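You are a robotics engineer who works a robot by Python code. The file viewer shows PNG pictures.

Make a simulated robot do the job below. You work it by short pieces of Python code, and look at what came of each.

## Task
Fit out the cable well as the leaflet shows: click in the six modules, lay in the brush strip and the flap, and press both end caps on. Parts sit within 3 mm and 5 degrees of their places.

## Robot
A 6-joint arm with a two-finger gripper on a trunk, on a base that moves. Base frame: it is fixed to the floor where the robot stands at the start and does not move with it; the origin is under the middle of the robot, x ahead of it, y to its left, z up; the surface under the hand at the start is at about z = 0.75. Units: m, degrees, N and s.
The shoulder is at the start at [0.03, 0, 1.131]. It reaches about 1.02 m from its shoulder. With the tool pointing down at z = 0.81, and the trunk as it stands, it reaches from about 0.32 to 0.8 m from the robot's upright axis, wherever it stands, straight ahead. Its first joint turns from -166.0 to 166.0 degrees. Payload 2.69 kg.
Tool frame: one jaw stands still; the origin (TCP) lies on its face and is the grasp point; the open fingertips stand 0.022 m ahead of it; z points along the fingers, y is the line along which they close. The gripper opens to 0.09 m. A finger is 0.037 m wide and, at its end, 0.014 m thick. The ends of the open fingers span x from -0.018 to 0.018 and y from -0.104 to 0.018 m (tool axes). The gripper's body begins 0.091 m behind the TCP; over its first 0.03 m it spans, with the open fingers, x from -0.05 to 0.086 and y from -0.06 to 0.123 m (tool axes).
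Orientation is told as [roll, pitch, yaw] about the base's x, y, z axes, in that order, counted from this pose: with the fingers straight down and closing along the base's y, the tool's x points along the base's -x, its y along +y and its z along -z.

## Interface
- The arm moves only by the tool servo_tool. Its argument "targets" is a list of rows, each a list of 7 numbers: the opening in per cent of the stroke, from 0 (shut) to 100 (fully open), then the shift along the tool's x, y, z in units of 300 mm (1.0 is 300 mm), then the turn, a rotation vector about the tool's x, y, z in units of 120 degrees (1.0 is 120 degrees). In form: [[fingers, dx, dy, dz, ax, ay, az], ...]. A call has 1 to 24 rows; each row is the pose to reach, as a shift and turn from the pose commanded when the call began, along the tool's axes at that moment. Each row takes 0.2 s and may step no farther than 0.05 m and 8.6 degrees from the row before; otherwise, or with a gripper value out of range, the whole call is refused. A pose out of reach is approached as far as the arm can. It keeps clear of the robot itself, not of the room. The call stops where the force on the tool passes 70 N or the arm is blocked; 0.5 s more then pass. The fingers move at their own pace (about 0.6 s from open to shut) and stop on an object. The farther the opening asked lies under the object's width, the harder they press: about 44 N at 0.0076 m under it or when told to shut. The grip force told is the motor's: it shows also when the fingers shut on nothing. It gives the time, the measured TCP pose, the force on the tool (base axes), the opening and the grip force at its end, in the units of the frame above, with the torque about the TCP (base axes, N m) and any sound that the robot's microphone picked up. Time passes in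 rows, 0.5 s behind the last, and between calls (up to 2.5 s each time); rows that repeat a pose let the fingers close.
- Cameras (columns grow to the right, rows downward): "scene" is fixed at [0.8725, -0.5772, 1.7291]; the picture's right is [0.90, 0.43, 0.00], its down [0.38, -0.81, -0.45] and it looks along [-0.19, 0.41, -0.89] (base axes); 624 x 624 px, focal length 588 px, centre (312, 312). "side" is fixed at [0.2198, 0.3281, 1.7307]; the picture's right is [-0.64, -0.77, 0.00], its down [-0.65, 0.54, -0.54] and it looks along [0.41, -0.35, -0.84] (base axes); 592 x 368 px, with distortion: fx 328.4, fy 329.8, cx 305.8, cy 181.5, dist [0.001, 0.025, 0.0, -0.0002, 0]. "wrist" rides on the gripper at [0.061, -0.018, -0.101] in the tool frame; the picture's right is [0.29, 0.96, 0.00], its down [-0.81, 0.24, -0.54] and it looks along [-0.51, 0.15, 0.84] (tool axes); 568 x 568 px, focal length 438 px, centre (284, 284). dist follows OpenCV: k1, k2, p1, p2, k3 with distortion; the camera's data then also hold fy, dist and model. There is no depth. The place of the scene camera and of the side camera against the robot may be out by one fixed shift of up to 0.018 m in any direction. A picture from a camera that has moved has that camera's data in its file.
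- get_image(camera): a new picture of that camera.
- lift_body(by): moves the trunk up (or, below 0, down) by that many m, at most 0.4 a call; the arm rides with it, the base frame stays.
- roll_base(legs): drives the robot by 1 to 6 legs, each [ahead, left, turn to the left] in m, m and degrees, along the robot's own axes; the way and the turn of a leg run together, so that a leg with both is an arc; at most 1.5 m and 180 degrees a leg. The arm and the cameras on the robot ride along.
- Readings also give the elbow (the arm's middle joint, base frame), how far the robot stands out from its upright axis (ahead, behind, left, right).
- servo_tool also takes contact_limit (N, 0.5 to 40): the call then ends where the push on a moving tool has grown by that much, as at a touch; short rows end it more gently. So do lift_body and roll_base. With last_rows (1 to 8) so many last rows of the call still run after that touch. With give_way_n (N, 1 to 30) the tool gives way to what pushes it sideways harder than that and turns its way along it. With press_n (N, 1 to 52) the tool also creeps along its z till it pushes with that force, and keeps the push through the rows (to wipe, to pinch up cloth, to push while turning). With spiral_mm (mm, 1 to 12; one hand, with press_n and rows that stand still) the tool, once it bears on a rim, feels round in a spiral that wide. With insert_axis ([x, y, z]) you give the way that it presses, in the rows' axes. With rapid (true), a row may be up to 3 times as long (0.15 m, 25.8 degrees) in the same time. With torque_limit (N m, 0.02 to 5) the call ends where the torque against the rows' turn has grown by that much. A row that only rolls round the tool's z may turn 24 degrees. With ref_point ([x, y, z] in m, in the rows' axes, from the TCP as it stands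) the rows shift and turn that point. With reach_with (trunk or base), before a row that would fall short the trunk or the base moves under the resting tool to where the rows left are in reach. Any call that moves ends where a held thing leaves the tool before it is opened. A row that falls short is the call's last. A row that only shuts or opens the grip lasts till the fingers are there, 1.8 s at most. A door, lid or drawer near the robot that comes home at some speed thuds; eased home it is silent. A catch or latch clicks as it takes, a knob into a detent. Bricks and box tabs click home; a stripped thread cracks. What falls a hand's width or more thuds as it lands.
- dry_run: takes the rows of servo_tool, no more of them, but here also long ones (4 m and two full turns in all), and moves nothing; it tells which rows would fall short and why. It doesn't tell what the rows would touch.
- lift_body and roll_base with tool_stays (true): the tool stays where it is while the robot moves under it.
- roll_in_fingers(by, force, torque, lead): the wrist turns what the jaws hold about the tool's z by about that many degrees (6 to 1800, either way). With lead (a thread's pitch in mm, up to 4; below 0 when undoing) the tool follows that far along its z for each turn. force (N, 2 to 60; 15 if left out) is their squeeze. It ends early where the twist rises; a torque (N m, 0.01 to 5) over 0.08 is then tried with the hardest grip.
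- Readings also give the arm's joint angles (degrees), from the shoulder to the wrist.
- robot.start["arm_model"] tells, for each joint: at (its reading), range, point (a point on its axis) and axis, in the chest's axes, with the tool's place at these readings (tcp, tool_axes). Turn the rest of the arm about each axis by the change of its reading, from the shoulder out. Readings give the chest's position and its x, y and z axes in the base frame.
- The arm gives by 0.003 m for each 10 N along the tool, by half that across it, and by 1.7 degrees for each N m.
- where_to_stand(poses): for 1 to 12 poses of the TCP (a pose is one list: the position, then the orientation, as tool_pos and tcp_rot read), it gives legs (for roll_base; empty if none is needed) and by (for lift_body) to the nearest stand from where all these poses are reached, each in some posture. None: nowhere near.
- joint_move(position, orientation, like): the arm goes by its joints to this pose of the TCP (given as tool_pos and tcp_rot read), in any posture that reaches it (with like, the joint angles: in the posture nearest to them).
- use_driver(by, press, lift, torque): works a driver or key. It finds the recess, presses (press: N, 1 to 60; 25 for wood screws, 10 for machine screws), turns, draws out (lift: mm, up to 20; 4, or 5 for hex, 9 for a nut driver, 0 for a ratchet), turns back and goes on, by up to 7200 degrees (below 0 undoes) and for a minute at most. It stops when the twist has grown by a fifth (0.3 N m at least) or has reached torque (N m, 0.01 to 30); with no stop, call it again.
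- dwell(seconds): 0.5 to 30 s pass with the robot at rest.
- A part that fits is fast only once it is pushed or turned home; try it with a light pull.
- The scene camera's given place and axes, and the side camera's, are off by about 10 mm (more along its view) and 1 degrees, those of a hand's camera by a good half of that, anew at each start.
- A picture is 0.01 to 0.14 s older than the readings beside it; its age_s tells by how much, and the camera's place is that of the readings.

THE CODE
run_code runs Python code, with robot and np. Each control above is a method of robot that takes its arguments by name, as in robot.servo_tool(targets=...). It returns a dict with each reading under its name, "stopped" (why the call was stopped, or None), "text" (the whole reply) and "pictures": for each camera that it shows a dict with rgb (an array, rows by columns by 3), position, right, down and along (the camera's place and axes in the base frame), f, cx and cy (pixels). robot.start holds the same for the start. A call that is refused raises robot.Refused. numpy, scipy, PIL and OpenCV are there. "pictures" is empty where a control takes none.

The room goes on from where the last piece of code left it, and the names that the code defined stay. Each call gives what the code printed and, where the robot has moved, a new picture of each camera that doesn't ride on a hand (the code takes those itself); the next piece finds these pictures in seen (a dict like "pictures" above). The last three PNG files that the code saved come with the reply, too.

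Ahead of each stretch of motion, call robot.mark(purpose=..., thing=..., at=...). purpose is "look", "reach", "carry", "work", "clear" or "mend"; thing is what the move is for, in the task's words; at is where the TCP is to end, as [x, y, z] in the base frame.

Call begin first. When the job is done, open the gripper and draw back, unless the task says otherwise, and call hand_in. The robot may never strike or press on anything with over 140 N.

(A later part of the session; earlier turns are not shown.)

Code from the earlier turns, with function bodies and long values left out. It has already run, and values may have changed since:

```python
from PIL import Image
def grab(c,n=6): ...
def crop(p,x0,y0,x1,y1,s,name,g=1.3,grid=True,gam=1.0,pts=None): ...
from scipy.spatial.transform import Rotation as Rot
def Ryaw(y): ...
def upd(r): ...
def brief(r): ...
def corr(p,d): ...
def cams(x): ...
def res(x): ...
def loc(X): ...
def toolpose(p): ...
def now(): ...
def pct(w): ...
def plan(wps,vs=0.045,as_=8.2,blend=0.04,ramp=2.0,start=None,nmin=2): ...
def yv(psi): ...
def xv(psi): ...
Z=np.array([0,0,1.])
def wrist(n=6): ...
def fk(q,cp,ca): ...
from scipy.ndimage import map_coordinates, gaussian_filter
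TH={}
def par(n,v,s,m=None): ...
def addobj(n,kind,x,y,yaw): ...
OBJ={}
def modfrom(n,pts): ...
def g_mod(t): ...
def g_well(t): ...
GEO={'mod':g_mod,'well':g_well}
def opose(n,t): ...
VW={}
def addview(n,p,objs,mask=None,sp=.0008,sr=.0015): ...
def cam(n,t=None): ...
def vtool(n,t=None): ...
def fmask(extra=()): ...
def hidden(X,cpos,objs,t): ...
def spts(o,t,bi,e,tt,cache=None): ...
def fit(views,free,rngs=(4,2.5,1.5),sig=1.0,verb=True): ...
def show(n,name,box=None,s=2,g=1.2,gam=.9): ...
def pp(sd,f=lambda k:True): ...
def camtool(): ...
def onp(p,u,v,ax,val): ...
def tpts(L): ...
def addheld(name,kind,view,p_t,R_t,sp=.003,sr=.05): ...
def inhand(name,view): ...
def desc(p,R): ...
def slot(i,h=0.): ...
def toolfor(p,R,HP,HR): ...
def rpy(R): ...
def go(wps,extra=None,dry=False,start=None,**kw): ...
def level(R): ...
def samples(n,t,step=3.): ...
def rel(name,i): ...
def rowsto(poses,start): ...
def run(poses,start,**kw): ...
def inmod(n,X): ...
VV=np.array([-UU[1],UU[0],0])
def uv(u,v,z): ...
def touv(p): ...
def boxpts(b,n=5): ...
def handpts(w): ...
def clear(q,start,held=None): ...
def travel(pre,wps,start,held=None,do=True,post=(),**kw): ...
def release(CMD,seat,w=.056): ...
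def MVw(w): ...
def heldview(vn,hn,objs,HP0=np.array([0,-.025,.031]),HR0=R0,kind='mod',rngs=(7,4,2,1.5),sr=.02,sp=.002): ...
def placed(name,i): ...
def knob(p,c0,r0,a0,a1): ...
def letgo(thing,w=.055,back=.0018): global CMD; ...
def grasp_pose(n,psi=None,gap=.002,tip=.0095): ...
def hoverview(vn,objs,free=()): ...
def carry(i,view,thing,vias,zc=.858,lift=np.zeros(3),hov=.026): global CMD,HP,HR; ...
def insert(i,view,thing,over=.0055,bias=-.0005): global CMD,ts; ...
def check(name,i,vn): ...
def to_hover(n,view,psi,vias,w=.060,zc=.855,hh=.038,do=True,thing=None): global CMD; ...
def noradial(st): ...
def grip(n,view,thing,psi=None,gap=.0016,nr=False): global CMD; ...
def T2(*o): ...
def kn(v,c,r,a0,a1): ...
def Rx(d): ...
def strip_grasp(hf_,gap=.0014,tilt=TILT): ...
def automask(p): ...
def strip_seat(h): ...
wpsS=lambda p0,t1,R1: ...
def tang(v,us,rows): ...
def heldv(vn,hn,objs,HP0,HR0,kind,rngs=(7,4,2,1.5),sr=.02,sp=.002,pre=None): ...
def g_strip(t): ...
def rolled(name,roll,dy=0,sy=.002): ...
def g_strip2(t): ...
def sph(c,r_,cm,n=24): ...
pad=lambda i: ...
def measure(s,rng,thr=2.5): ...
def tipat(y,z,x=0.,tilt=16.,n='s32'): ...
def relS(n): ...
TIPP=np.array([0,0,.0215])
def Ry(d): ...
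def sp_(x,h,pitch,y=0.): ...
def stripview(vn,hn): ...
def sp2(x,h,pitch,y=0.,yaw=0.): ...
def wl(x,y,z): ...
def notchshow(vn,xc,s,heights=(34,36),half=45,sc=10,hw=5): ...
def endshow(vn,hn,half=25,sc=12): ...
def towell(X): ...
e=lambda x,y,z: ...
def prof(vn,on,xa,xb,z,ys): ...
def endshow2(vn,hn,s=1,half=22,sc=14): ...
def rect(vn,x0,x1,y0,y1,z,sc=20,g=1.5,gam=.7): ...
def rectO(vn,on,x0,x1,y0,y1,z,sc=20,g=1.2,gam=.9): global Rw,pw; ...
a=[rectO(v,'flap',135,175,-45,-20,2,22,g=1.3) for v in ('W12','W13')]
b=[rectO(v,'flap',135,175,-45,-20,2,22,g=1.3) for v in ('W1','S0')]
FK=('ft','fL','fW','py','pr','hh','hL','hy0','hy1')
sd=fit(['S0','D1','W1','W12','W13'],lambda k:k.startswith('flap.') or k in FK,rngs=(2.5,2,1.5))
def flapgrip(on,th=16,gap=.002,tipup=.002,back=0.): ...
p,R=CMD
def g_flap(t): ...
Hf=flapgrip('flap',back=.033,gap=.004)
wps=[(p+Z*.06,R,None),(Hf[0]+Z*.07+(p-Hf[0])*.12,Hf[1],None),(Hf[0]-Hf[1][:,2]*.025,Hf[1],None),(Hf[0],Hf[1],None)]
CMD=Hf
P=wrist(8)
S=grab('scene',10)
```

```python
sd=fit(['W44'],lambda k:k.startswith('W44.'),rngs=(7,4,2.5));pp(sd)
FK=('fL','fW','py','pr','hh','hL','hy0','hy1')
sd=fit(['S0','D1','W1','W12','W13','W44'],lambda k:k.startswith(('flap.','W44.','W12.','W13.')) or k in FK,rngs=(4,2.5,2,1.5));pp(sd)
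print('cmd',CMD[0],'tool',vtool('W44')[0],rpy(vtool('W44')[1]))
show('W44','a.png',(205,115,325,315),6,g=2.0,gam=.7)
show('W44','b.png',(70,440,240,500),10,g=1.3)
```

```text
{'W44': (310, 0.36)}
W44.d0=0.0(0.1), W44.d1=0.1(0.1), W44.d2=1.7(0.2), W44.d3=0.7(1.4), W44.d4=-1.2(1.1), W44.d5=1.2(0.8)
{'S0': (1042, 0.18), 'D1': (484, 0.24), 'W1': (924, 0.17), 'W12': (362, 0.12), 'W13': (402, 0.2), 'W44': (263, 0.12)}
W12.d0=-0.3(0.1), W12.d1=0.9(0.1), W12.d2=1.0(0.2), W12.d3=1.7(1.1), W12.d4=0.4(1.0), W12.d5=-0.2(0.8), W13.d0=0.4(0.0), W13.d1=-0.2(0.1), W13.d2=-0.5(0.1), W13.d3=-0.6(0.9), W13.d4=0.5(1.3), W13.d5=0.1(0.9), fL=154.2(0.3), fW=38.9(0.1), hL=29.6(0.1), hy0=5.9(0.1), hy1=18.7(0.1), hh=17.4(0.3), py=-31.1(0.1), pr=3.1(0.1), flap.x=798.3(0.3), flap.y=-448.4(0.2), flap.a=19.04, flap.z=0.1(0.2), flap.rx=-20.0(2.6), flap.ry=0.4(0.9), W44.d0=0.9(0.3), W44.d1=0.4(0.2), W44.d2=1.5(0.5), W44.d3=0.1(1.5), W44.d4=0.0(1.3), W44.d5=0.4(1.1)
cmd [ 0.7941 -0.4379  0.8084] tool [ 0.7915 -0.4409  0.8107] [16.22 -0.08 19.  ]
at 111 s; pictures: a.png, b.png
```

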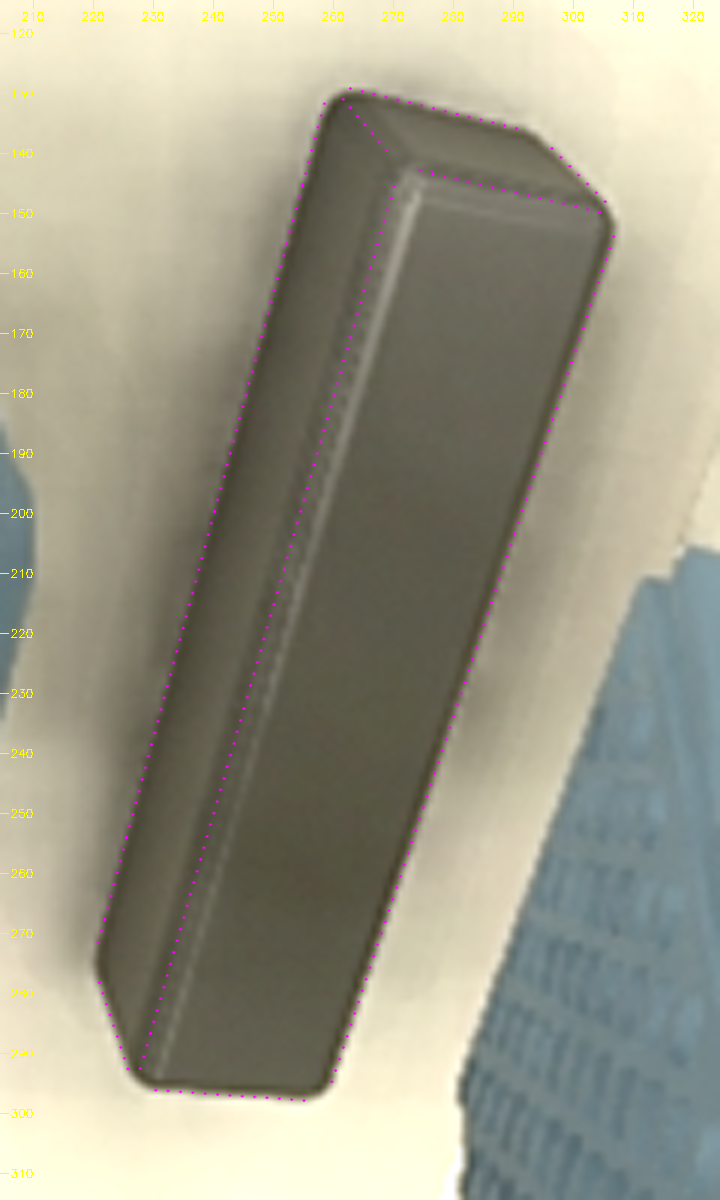

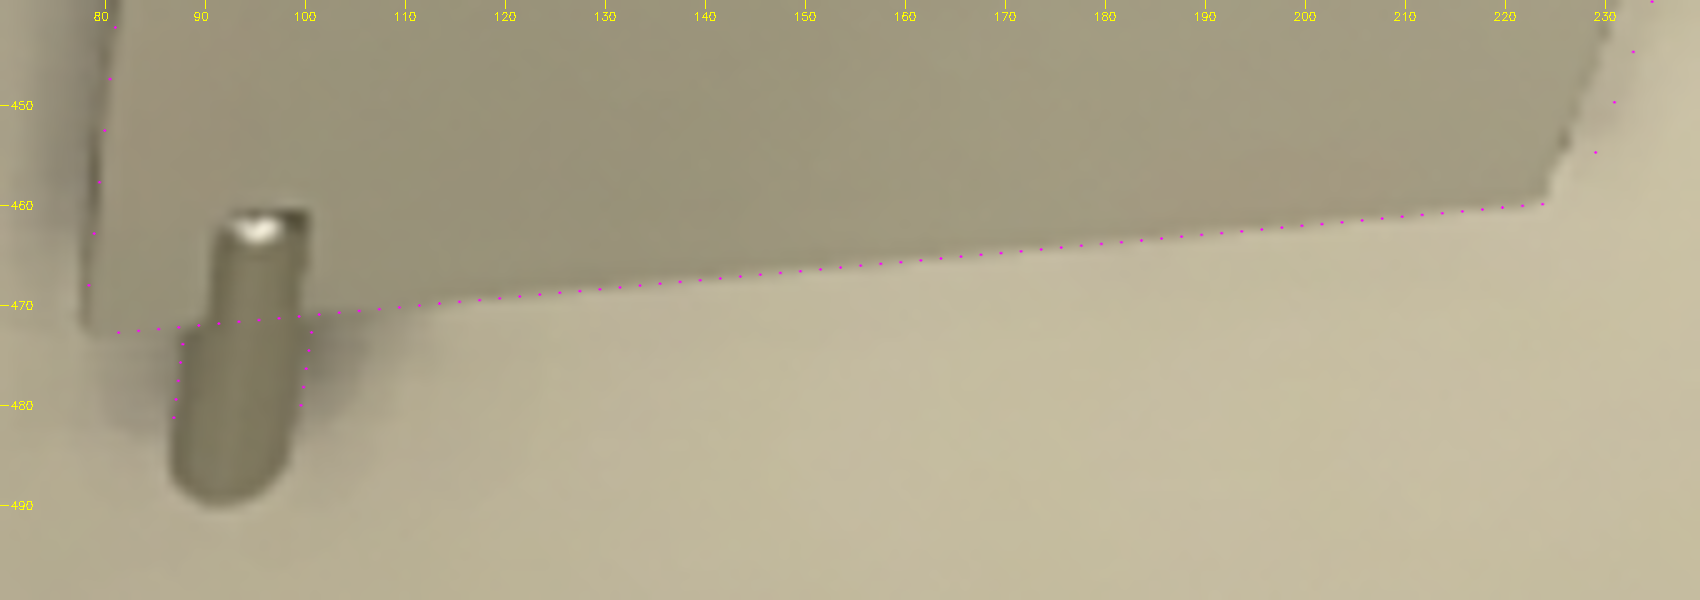

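```python
_m0=measure
def measure(s,rng,thr=2.5):
    if OBJ[s['o']]!='flap' or s['v'][0]!='W': return _m0(s,rng,thr)
    V=VW[s['v']]
    if 'lin' not in V: V['lin']=gaussian_filter(V['p']['rgb'].astype(np.float32).mean(2),.5)
    im=V['lin'];ds=np.arange(-rng-1.5,rng+1.51,.25);tg=np.stack([s['n'][:,1],-s['n'][:,0]],1);pr=0
    for k in (-2,-1,0,1,2):
        P=s['uv'][:,None]+ds[None,:,None]*s['n'][:,None]+k*tg[:,None];pr=pr+map_coordinates(im,[P[...,1],P[...,0]],order=1,mode='nearest')/5
    g=abs(pr[:,4:]-pr[:,:-4]);dd=ds[2:-2];j=g.argmax(1);i=np.arange(len(j));ok=(g[i,j]>3)&(j>1)&(j<g.shape[1]-2)
    jj=np.clip(j[:,None]+np.arange(-4,5),0,g.shape[1]-1);gw=np.maximum(g[i[:,None],jj]-.5*g[i,j][:,None],0)+1e-9;off=(gw*dd[jj]).sum(1)/gw.sum(1)
    r={k:(v[ok] if isinstance(v,np.ndarray) else v) for k,v in s.items()}
    r['m']=r['uv']+r['n']*off[ok,None];r['w']=np.clip(g[i,j][ok]/12,.4,1);return r
def g_flap(t):
    o=[([-t['fL'],t['fL'],-t['fW'],t['fW'],0,t['ft']],'top'),([-t['hL'],t['hL'],t['hy0'],t['hy1'],t['ft'],t['hh']],'sil')]
    for s in (1,-1): o.append((sorted([s*(t['fL']+.001),s*(t['pL']-.003)])+[t['py']-t['pr'],t['py']+t['pr'],t['pz']-1e-5,t['pz']],'topy'))
    return o
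GEO['flap']=g_flap
par('fW',.0381,.0005);par('hh',.018,.001);par('pr',.0029,.0001)
TH['flap.y']-=.0006
sd=fit(['S0','W1','W12','W13','W44'],lambda k:k.startswith(('flap.','W44.','W12.','W13.')) or k in FK,rngs=(3,2.5,2,1.5));pp(sd)
print('cmd',CMD[0],'tool',vtool('W44')[0],rpy(vtool('W44')[1]))
show('W44','a.png')
show('W44','b.png',(70,440,240,500),10,g=1.3)
a=show('W13',None,s=2);Image.fromarray(a).save('c.png')
```

```text
{'S0': (1030, 0.17), 'W1': (904, 0.19), 'W12': (400, 0.16), 'W13': (422, 0.19), 'W44': (250, 0.08)}
W12.d0=-0.3(0.1), W12.d1=1.0(0.1), W12.d2=1.0(0.1), W12.d3=1.3(1.0), W12.d4=0.6(1.0), W12.d5=-0.7(0.8), W13.d0=0.4(0.0), W13.d1=-0.1(0.1), W13.d2=-0.5(0.1), W13.d3=-0.7(0.8), W13.d4=0.7(1.2), W13.d5=-0.3(0.9), fL=154.1(0.3), fW=38.0(0.1), hL=29.6(0.1), hy0=6.6(0.1), hy1=19.4(0.2), hh=17.5(0.3), py=-30.0(0.2), pr=2.9(0.1), flap.x=798.4(0.3), flap.y=-449.1(0.1), flap.a=18.96, flap.z=-0.0(0.2), flap.rx=-20.9(2.5), flap.ry=0.5(0.9), W44.d0=0.9(0.3), W44.d1=0.6(0.2), W44.d2=1.3(0.3), W44.d3=0.1(1.4), W44.d4=0.1(1.2), W44.d5=-0.2(1.1)
cmd [ 0.7941 -0.4379  0.8084] tool [ 0.7914 -0.4407  0.8105] [16.22 -0.08 18.96]
at 111 s; pictures: a.png, b.png, c.png
```

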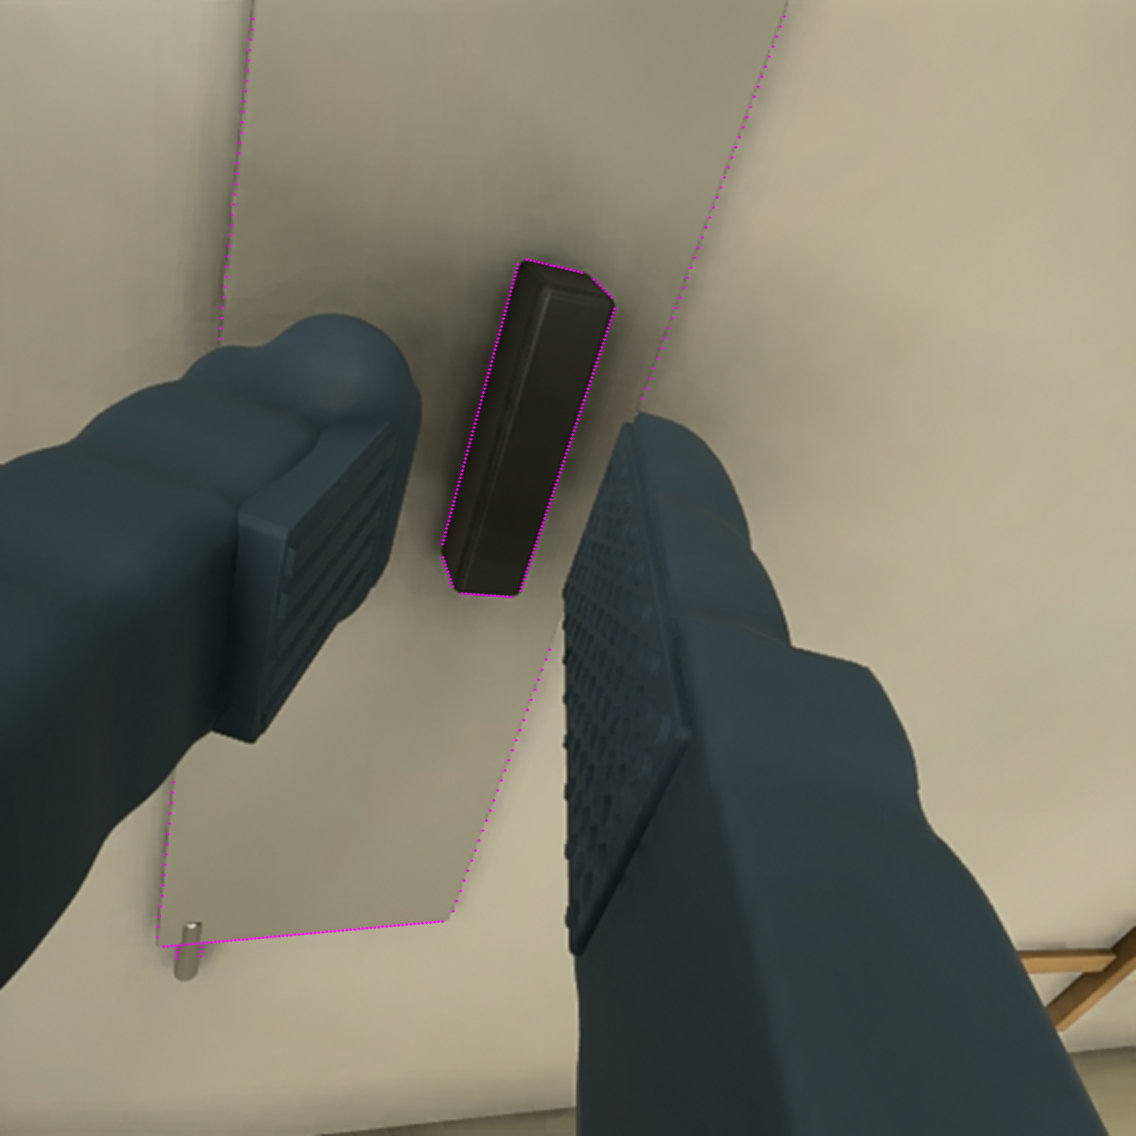

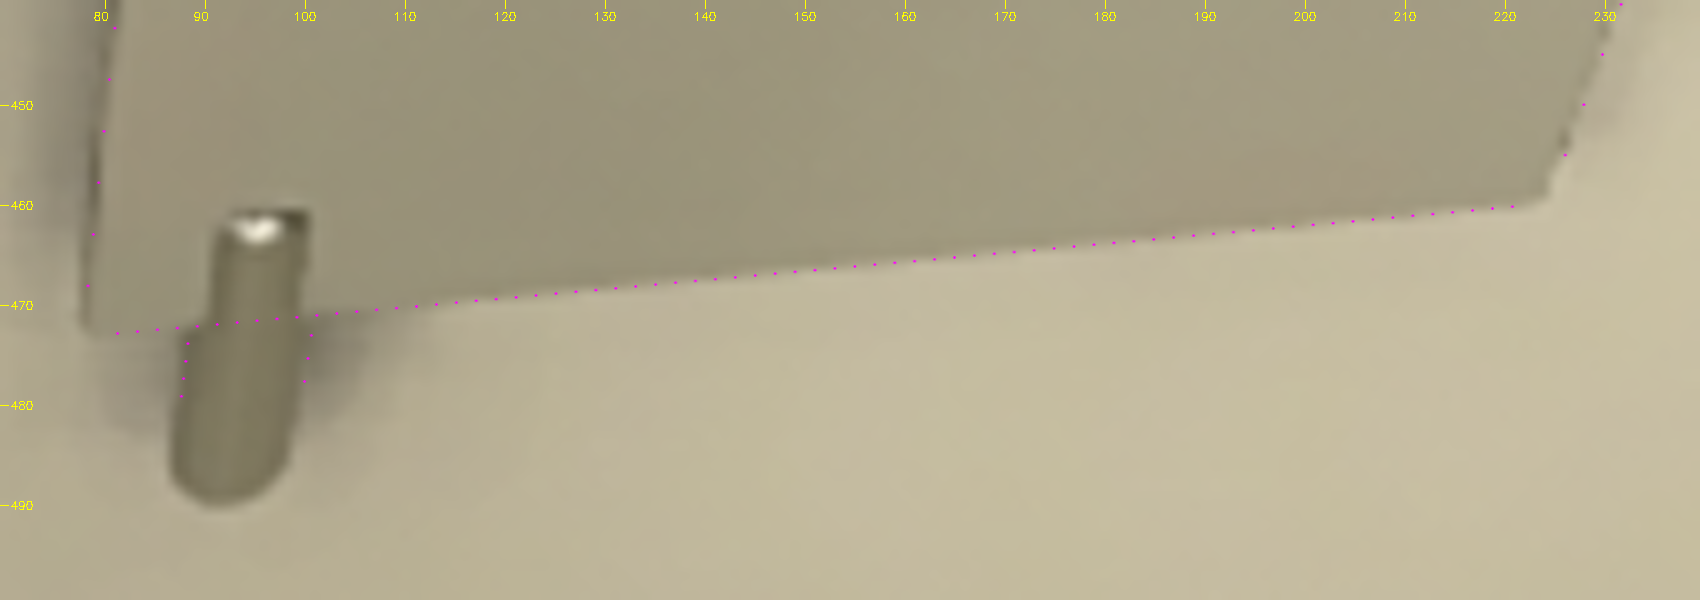

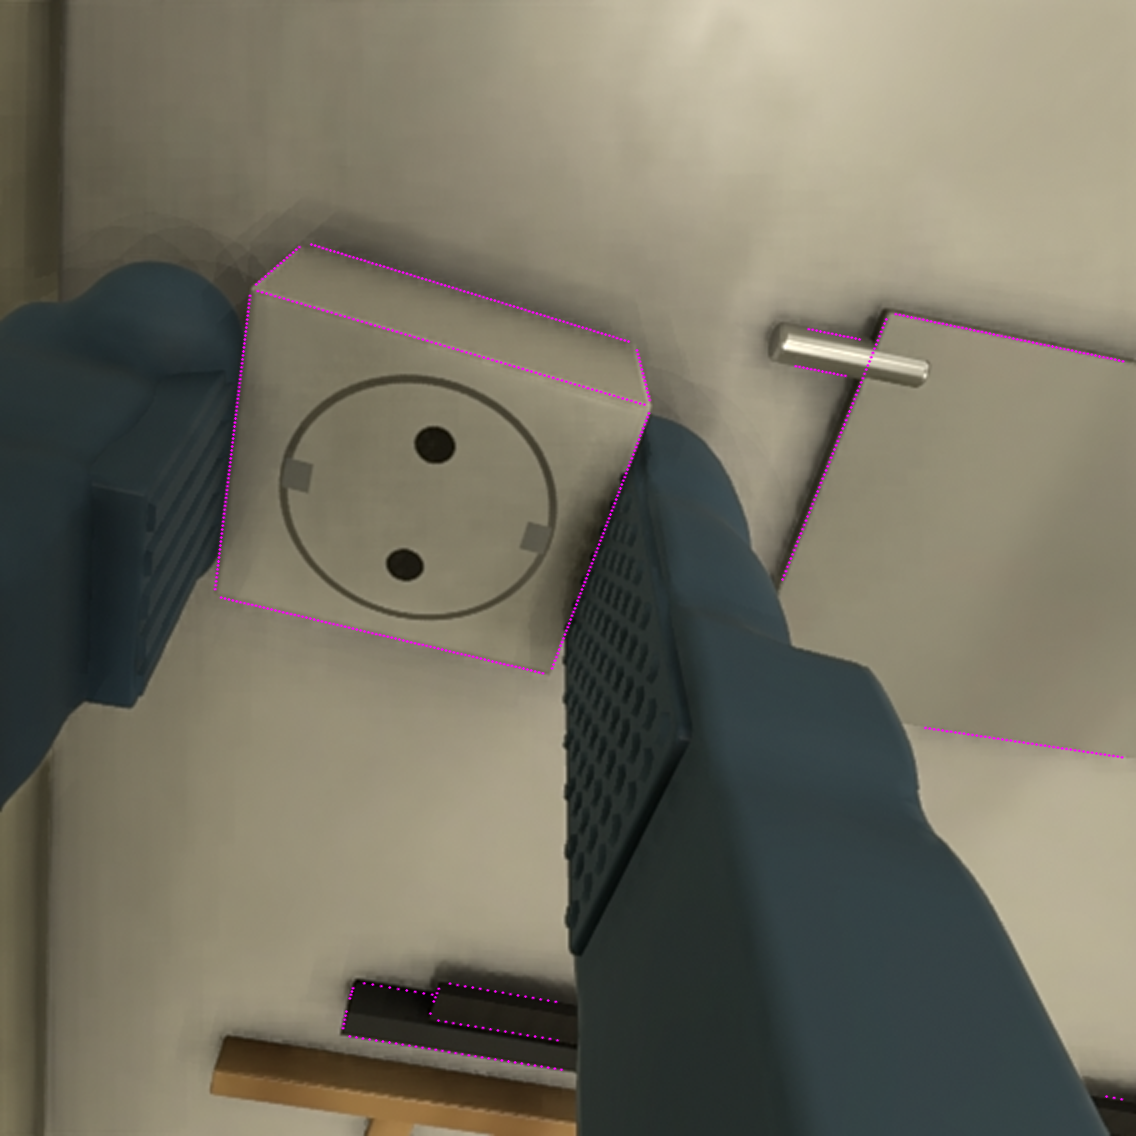

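```python
CMD=vtool('W44')
Gf=flapgrip('flap',gap=.0022,tipup=.0017)
zt_=Gf[1][:,2]
poses=[(Gf[0]-zt_*d,Gf[1],pct(w)) for d,w in ((.027,.0195),(.018,.0195),(.009,.0195),(.003,.0195),(0,.0195))]
r=run(poses,CMD,contact_limit=2.5);CMD=Gf
P=wrist(8);addview('W45',P,['flap'],automask(P),sp=.001)
sd=fit(['W45'],lambda k:k.startswith('W45.'),rngs=(7,4,2.5,1.5));pp(sd)
tp,tR=vtool('W45');print('cmd',CMD[0],'tool',tp,rpy(tR))
pf,Rf=opose('flap',TH)
print('tip in flap frame',Rf.T@(tp+tR@TIPP-pf)*1000,'handle top edges in tool',[np.round(tR.T@(pf+Rf@np.array([x,TH['hy1'],TH['hh']])-tp)*1000,1) for x in (-.018,.018)])
show('W45','a.png')
```

```text
t 113.8 p [0.7917, -0.4299, 0.7767] rot [15.8, 0.0, 19.1] F [1.5, 0.5, 1.4] T [-0.02, -0.01, 0.01] w 0.0195 0.1 | stop: stopped in row 5: the force on the tool changed by as much as was asked; the commanded pose now lies on the row's line, as far along as the tool got ["joints allow a turn about the tool's z of: [220.0, -120.0]", "stopped in row 5: the force on the tool changed by as much as was asked; the commanded pose now lies on the row's line, as far along as the tool got"]
{'W45': (212, 0.14)}
W45.d0=-0.7(0.1), W45.d1=-0.5(0.1), W45.d2=0.8(0.1), W45.d3=0.2(1.3), W45.d4=0.0(0.8), W45.d5=-1.2(0.8)
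cmd [ 0.792  -0.4304  0.7758] tool [ 0.7923 -0.4302  0.7769] [15.78 -0.05 19.08]
tip in flap frame [ 0.3602 25.5815  6.0665] handle top edges in tool [array([18.4, -2.5,  8.8]), array([-17.6,  -2.6,   8.8])]
at 114 s; pictures: scene, side, a.png
```

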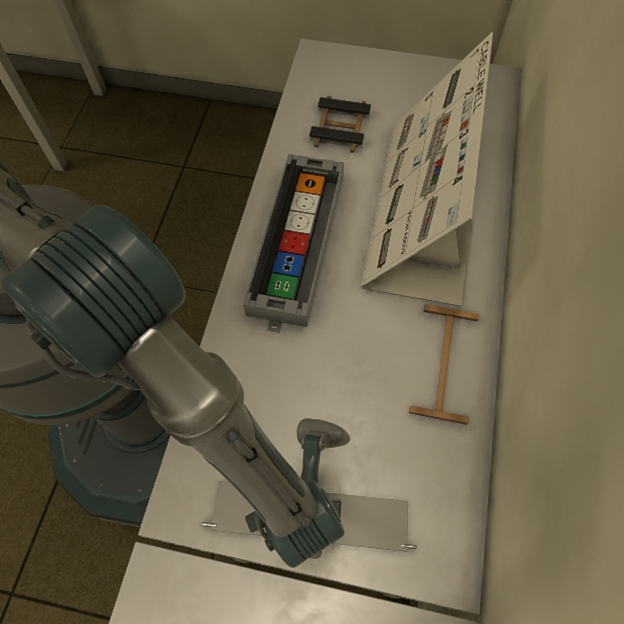

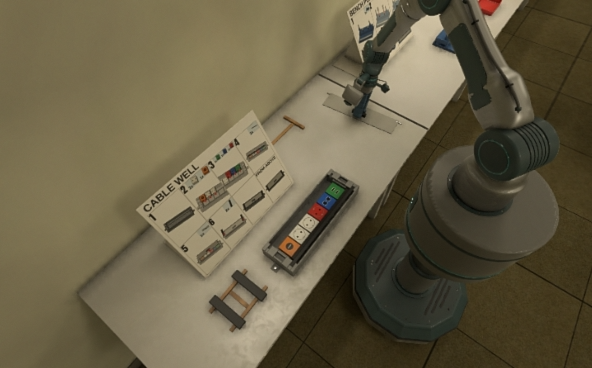

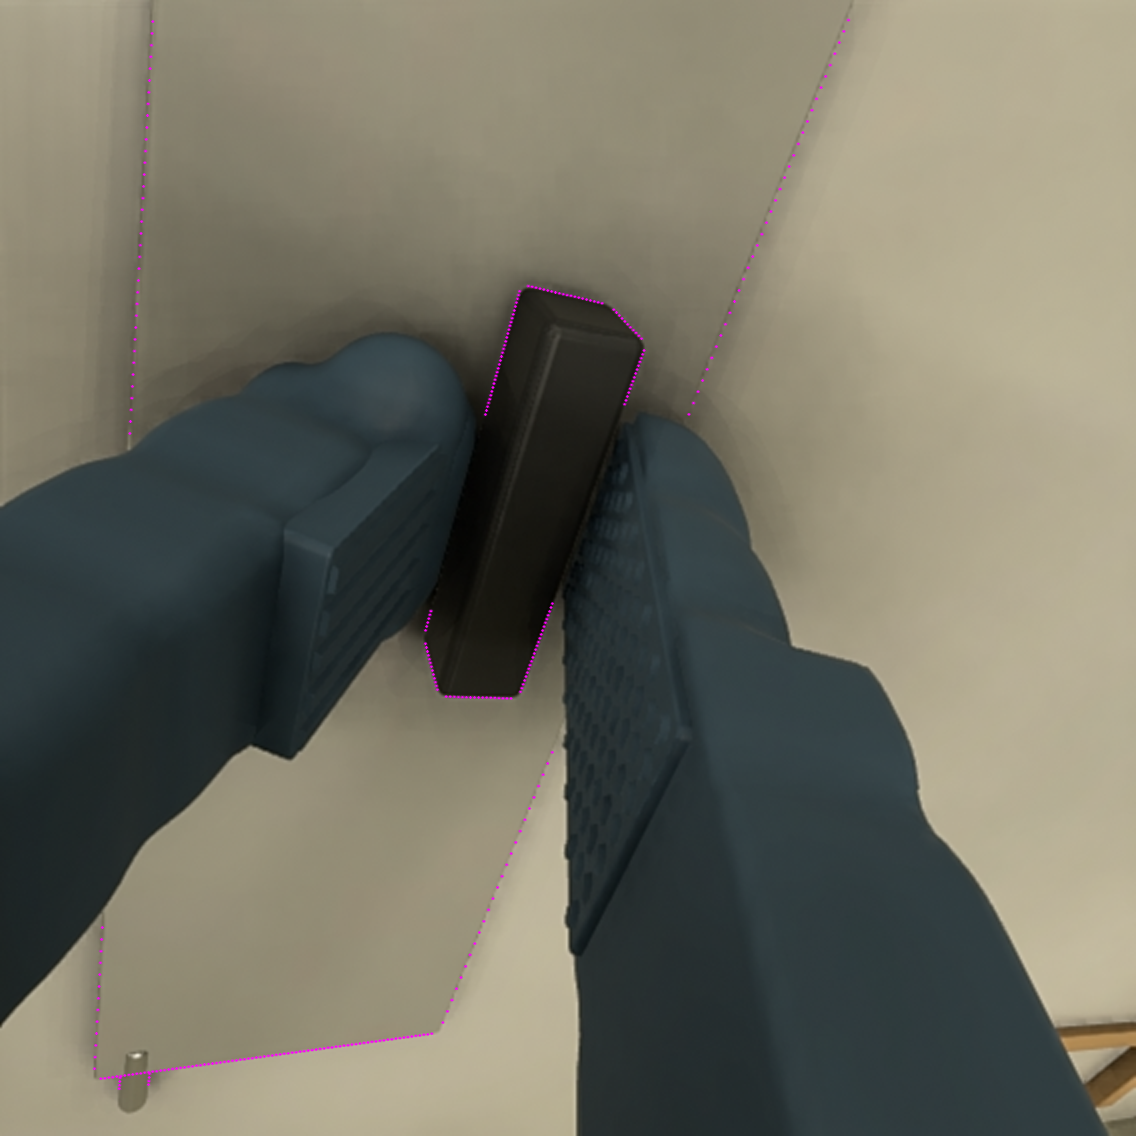

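```python
CMD=(tp,tR)
hy=Rf[:,1].copy();hy[2]=0;hy/=np.linalg.norm(hy)
p1=tp-hy*.0015;p2=tp-hy*.0021-Z*.0012
r=run([(p1,tR,pct(.015)),(p2,tR,pct(.0125)),(p2,tR,pct(.0072))],CMD);CMD=(p2,tR)
HP0=tR.T@(pf-p2);HR0=tR.T@Rf
HP,HR=heldv('W46','h46',[],HP0,HR0,'flap',sr=.02,sp=.002)
print('before',desc(HP0,HR0));print(opose('h46',TH)[0]-pf, np.degrees(Rot.from_matrix(Rf.T@opose('h46',TH)[1]).as_rotvec()))
show('W46','a.png')
```

```text
t 114.7 p [0.7912, -0.4314, 0.7768] rot [15.9, 0.0, 19.1] F [-1.5, 0.5, 4.4] T [0.08, -0.13, 0.03] w 0.0135 43.9 | stop: None ["joints allow a turn about the tool's z of: [220.0, -120.0]"]
{'W46': (196, 0.11)}
in hand (array([  0.06, -24.21,  19.99]), array([-17.3 ,  -0.02,  -0.01])) tool [ 0.793  -0.4318  0.7758] [15.94  0.06 19.14]
W46.d0=-0.0(0.7), W46.d1=-0.0(0.7), W46.d2=0.1(0.7), W46.d3=0.0(1.5), W46.d4=0.0(1.5), W46.d5=-0.0(1.5), h46.x=798.7(0.7), h46.y=-448.6(0.7), h46.z=-0.7(0.8), h46.a=19.12, h46.rx=-23.6(3.3), h46.ry=0.7(1.7)
before (array([  0.41, -23.89,  19.25]), array([-16.98,   0.06,  -0.12]))
[ 0.0003  0.0005 -0.0007] [-0.1552  0.0075  0.1561]
at 115 s; pictures: scene, side, a.png
```

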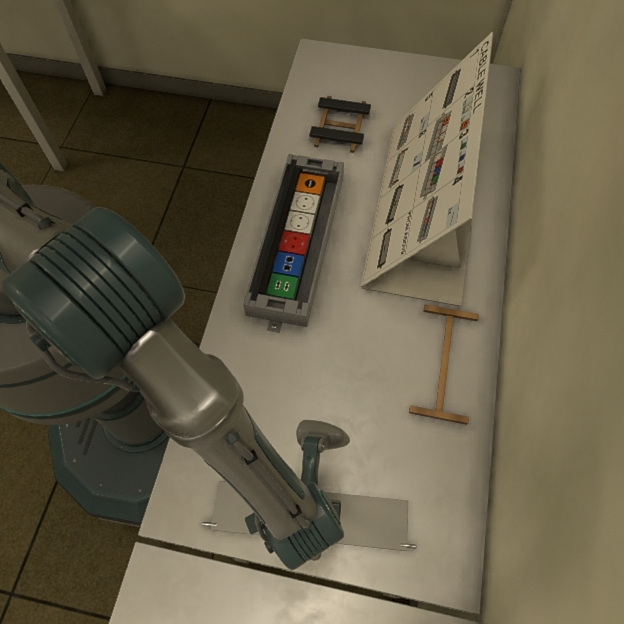

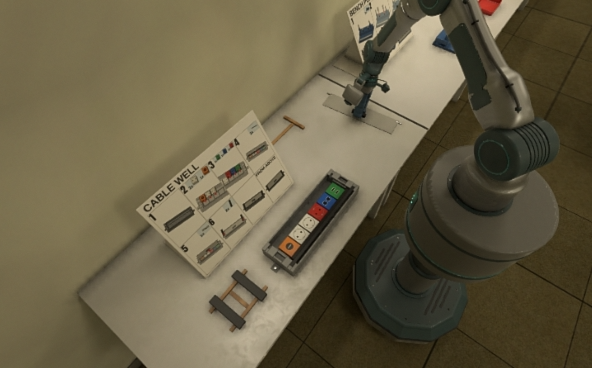

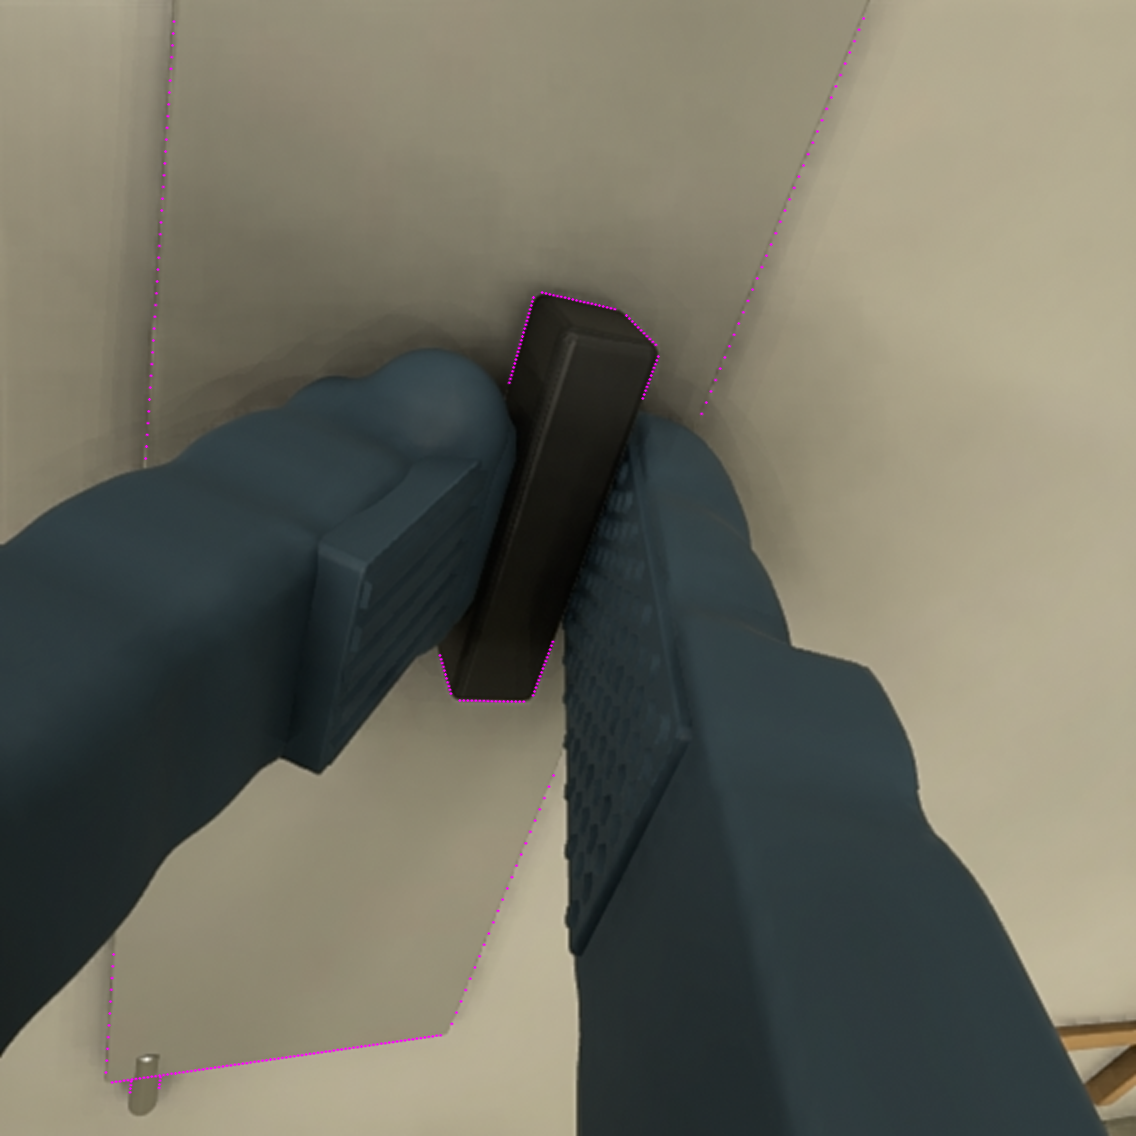

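```python
def flap_seat(h=0.):
    p,R=opose('well',TH);return p+R@np.array([.0431+TH['py'],0,TH['lh']+h]),R@Rot.from_euler('z',90,degrees=True).as_matrix()
def fp(x,h,pitch=0.,y=0.,yaw=0.,roll=0.):
    ps,Rs=flap_seat();return toolfor(ps+Rs@np.array([x,y,h]),Rs@Rot.from_euler('z',yaw,degrees=True).as_matrix()@Ry(pitch)@Rot.from_euler('x',roll,degrees=True).as_matrix(),HP,HR)
robot.mark(purpose='carry',thing='flap',at=fp(0,0)[0].tolist())
p,R=CMD;g=pct(.0105)
r=run([(p+Z*.004,R,g),(p+Z*.016,R,g),(p+Z*.028,R,g)],CMD);CMD=(p+Z*.028,R)
print('before',desc(HP,HR))
HP,HR=heldv('W47','h47',[],HP,HR,'flap',sr=.02,sp=.002)
show('W47','a.png')
```

```text
t 115.9 p [0.7928, -0.4316, 0.8035] rot [16.2, 0.1, 19.1] F [0.2, 0.1, -2.2] T [0.01, 0.03, -0.01] w 0.0135 16.9 | stop: None ["joints allow a turn about the tool's z of: [220.0, -120.0]"]
before (array([  0.06, -24.21,  19.99]), array([-17.3 ,  -0.02,  -0.01]))
{'W47': (191, 0.24)}
in hand (array([  0.1 , -22.96,  22.61]), array([-11.01,  -0.03,  -0.02])) tool [ 0.7938 -0.4317  0.8033] [16.1   0.16 19.03]
W47.d0=0.1(0.7), W47.d1=-0.2(0.7), W47.d2=0.3(0.7), W47.d3=-0.6(1.5), W47.d4=-0.2(1.5), W47.d5=0.0(1.5), h47.x=798.8(0.7), h47.y=-446.7(0.7), h47.z=24.5(0.8), h47.a=19.00, h47.rx=88.9(3.5), h47.ry=2.3(1.9)
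at 116 s; pictures: scene, side, a.png
```

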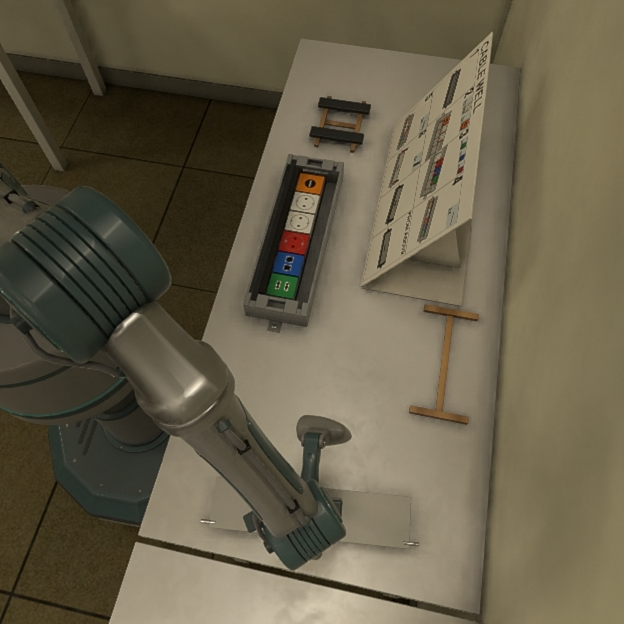

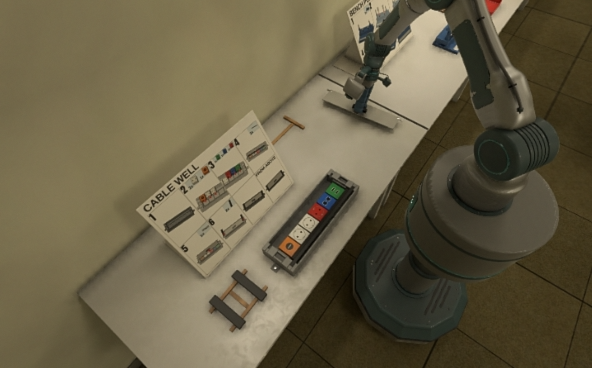

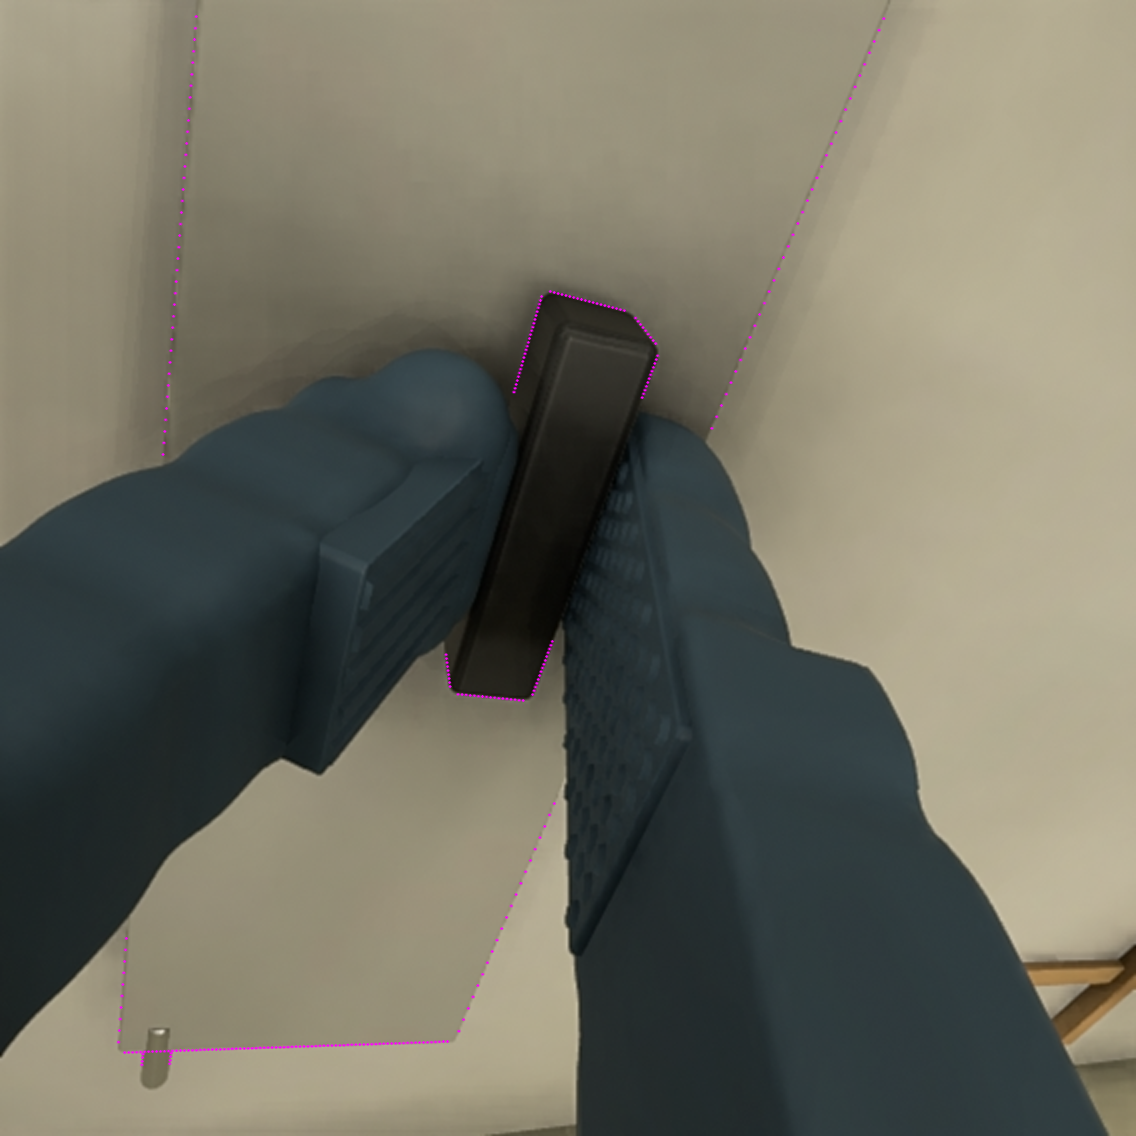

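```python
def hedges(HP,HR): return [np.round((HP+HR@np.array([0,y,TH['hh']]))*1000,2) for y in (TH['hy1'],TH['hy0'])]
print(hedges(*inhand('h46','W46')),hedges(HP,HR))
HP2,HR2=heldv('W48','h48',[],HP,HR,'flap',sr=.02,sp=.002);print(hedges(HP2,HR2))
r=robot.get_image(camera='wrist');print({k:r.get(k) for k in ('time_s','grip_width','gripper_force')},r['text'][:300])
Image.fromarray(np.hstack([crop(VW[v]['p'],180,130,350,380,4,None,g=1.7,gam=.7) for v in ('W46','W48')])).save('a.png')
```

```text
[array([ 0.06, -0.45,  9.1 ]), array([  0.07, -12.67,   5.3 ])] [array([ 0.1 , -0.54,  9.19]), array([  0.1 , -13.11,   6.74])]
{'W48': (193, 0.16)}
in hand (array([  0.07, -22.97,  22.75]), array([-10.73,  -0.08,  -0.03])) tool [ 0.7937 -0.4315  0.803 ] [16.14  0.16 19.03]
W48.d0=-0.0(0.7), W48.d1=-0.0(0.7), W48.d2=0.0(0.7), W48.d3=-0.0(1.5), W48.d4=-0.0(1.5), W48.d5=0.0(1.5), h48.x=798.7(0.7), h48.y=-446.4(0.7), h48.z=24.1(0.8), h48.a=18.98, h48.rx=94.3(3.2), h48.ry=1.6(1.8)
[array([ 0.08, -0.61,  9.22]), array([  0.09, -13.19,   6.83])]
{'time_s': None, 'grip_width': None, 'gripper_force': None} taken
at 116 s; pictures: a.png
```

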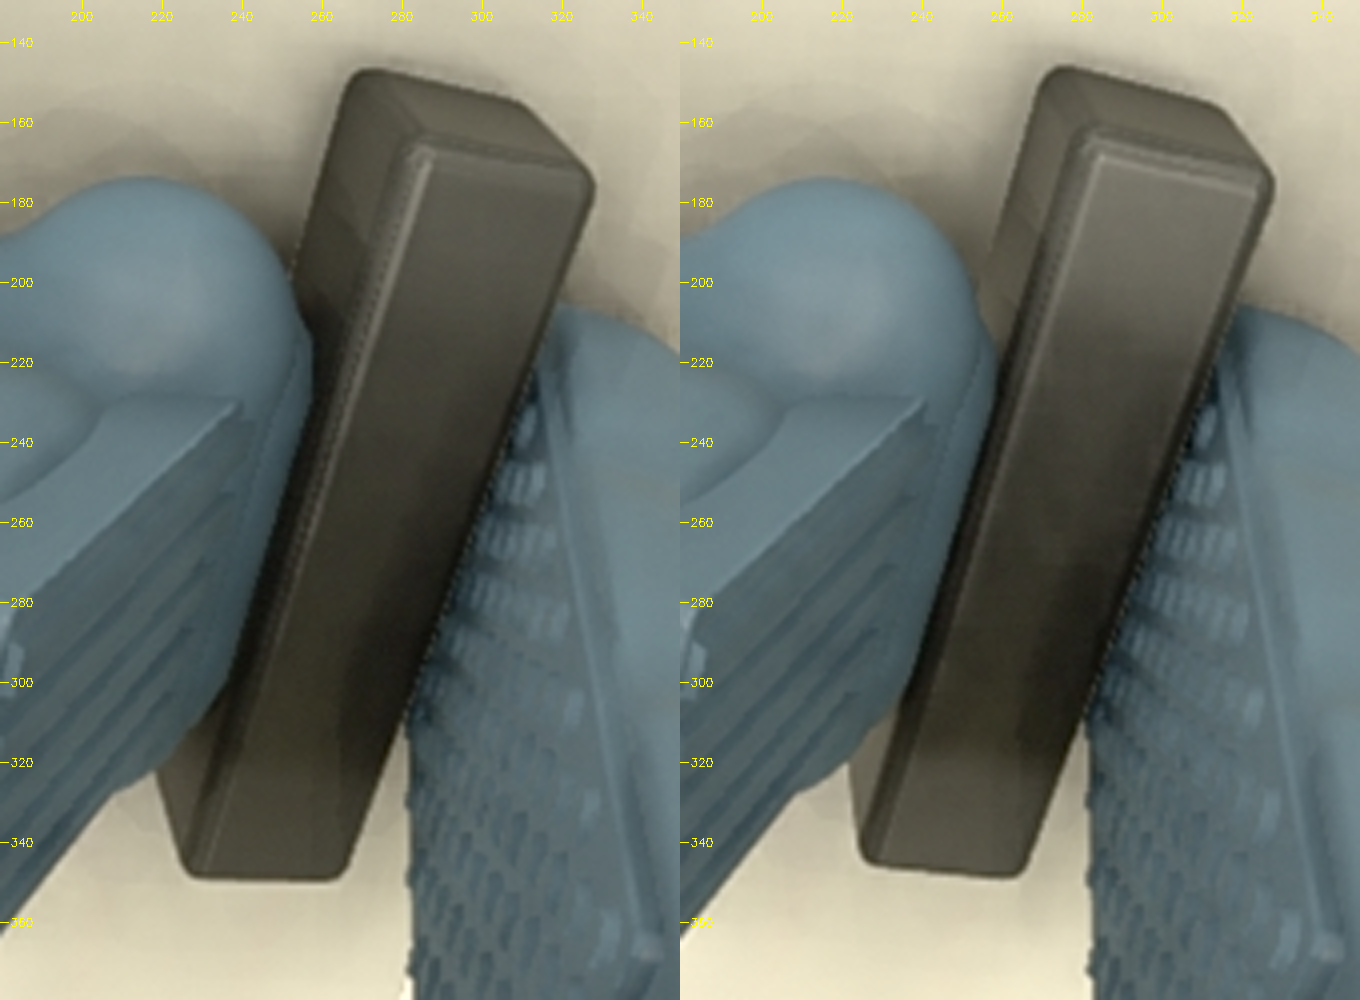

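```python
r=upd(robot.dwell(seconds=1.5));brief(r)
HP3,HR3=heldv('W49','h49',[],HP2,HR2,'flap',sr=.02,sp=.002);print(hedges(HP3,HR3))
```

```text
t 117.4 p [0.7927, -0.4315, 0.8036] rot [16.2, 0.0, 19.1] F [-1.1, -0.7, -2.3] T [0.03, 0.0, 0.01] w 0.0135 17.4 | stop: None ['mean force: [-0.03, -0.16, -2.42]']
{'W49': (193, 0.15)}
in hand (array([  0.07, -22.96,  22.77]), array([-10.72,  -0.08,  -0.03])) tool [ 0.7936 -0.4315  0.803 ] [16.14  0.14 19.04]
W49.d0=0.0(0.7), W49.d1=-0.0(0.7), W49.d2=0.0(0.7), W49.d3=-0.0(1.5), W49.d4=-0.0(1.5), W49.d5=0.0(1.5), h49.x=798.6(0.7), h49.y=-446.4(0.7), h49.z=24.1(0.8), h49.a=19.00, h49.rx=94.6(3.3), h49.ry=1.1(1.8)
[array([ 0.08, -0.61,  9.23]), array([  0.09, -13.19,   6.85])]
at 117 s; pictures: scene, side
```

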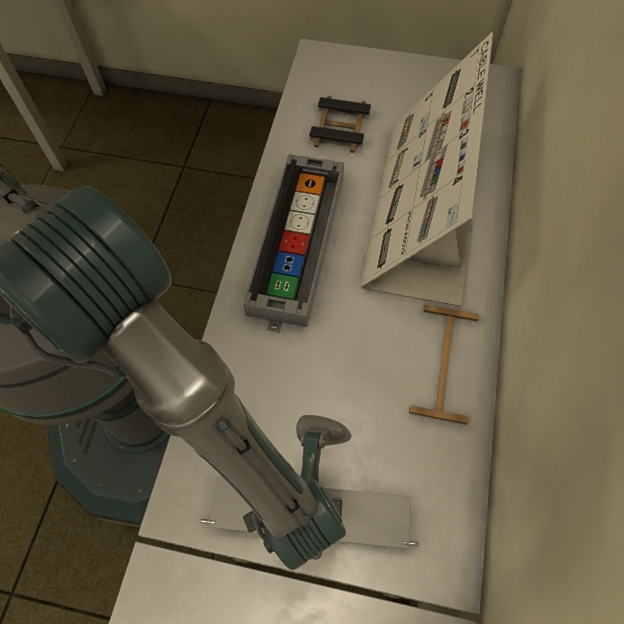

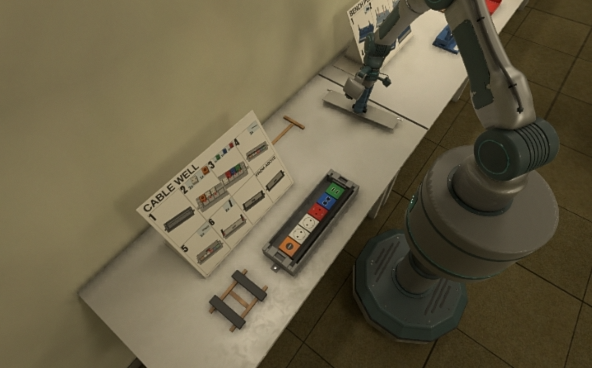

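```python
HP,HR=HP3,HR3
CMD=vtool('W49');p,R=CMD;g=pct(.007)
p47,R47=opose('h49',TH);a=TH['h49.a']
L1=toolfor(p47+Z*.022,Rot.from_euler('z',a).as_matrix(),HP,HR)
mid=((p+L1[0])/2,R@Rot.from_rotvec(Rot.from_matrix(R.T@L1[1]).as_rotvec()/2).as_matrix())
r=run([(p,R,g),(mid[0],mid[1],g),(L1[0],L1[1],g)],CMD);CMD=L1
HP,HR=heldv('W50','h50',[],HP,HR,'flap',sr=.02,sp=.002);print(hedges(HP,HR))
held=np.array([HP+HR@np.array([x,y,z]) for x in np.linspace(-.169,.169,15) for y in (-.038,0,.038) for z in (-.002,.004)])
Hv=fp(0,.022,pitch=.3,roll=0)
print(Hv[0],rpy(Hv[1]))
Rm=CMD[1]@Rot.from_rotvec(Rot.from_matrix(CMD[1].T@Hv[1]).as_rotvec()*.85).as_matrix()
wps=[(uv(.565,-.38,.865),Rm,None),(Hv[0]+Z*.025-VV*.10,Hv[1],None),(Hv[0]+Z*.018,Hv[1],None),(Hv[0],Hv[1],None)]
travel([],wps,CMD,held=held,do=False,vs=.036,as_=7,ramp=3.,blend=.06)
```

```text
t 118.7 p [0.7912, -0.4275, 0.8241] rot [10.4, -0.1, 19.0] F [0.4, -2.3, -2.6] T [0.05, 0.01, 0.0] w 0.0133 43.5 | stop: None ["joints allow a turn about the tool's z of: [210.0, -120.0]"]
{'W50': (189, 0.14)}
in hand (array([  0.12, -22.96,  22.27]), array([-11.62,  -0.04,  -0.  ])) tool [ 0.7924 -0.4293  0.8239] [10.38  0.05 19.  ]
W50.d0=0.0(0.7), W50.d1=0.0(0.7), W50.d2=-0.1(0.7), W50.d3=0.1(1.5), W50.d4=0.0(1.5), W50.d5=-0.0(1.5), h50.x=798.3(0.7), h50.y=-446.9(0.7), h50.z=47.2(0.7), h50.a=18.99, h50.rx=-21.7(4.3), h50.ry=0.1(1.9)
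[array([ 0.13, -0.4 ,  9.09]), array([  0.13, -12.94,   6.51])]
[0.5498 0.0134 0.8347] [ 11.62   0.34 102.85]
rows 21 clear leaflet/wall [0.063 0.103]
every row is in reach
at 119 s; pictures: scene, side
```

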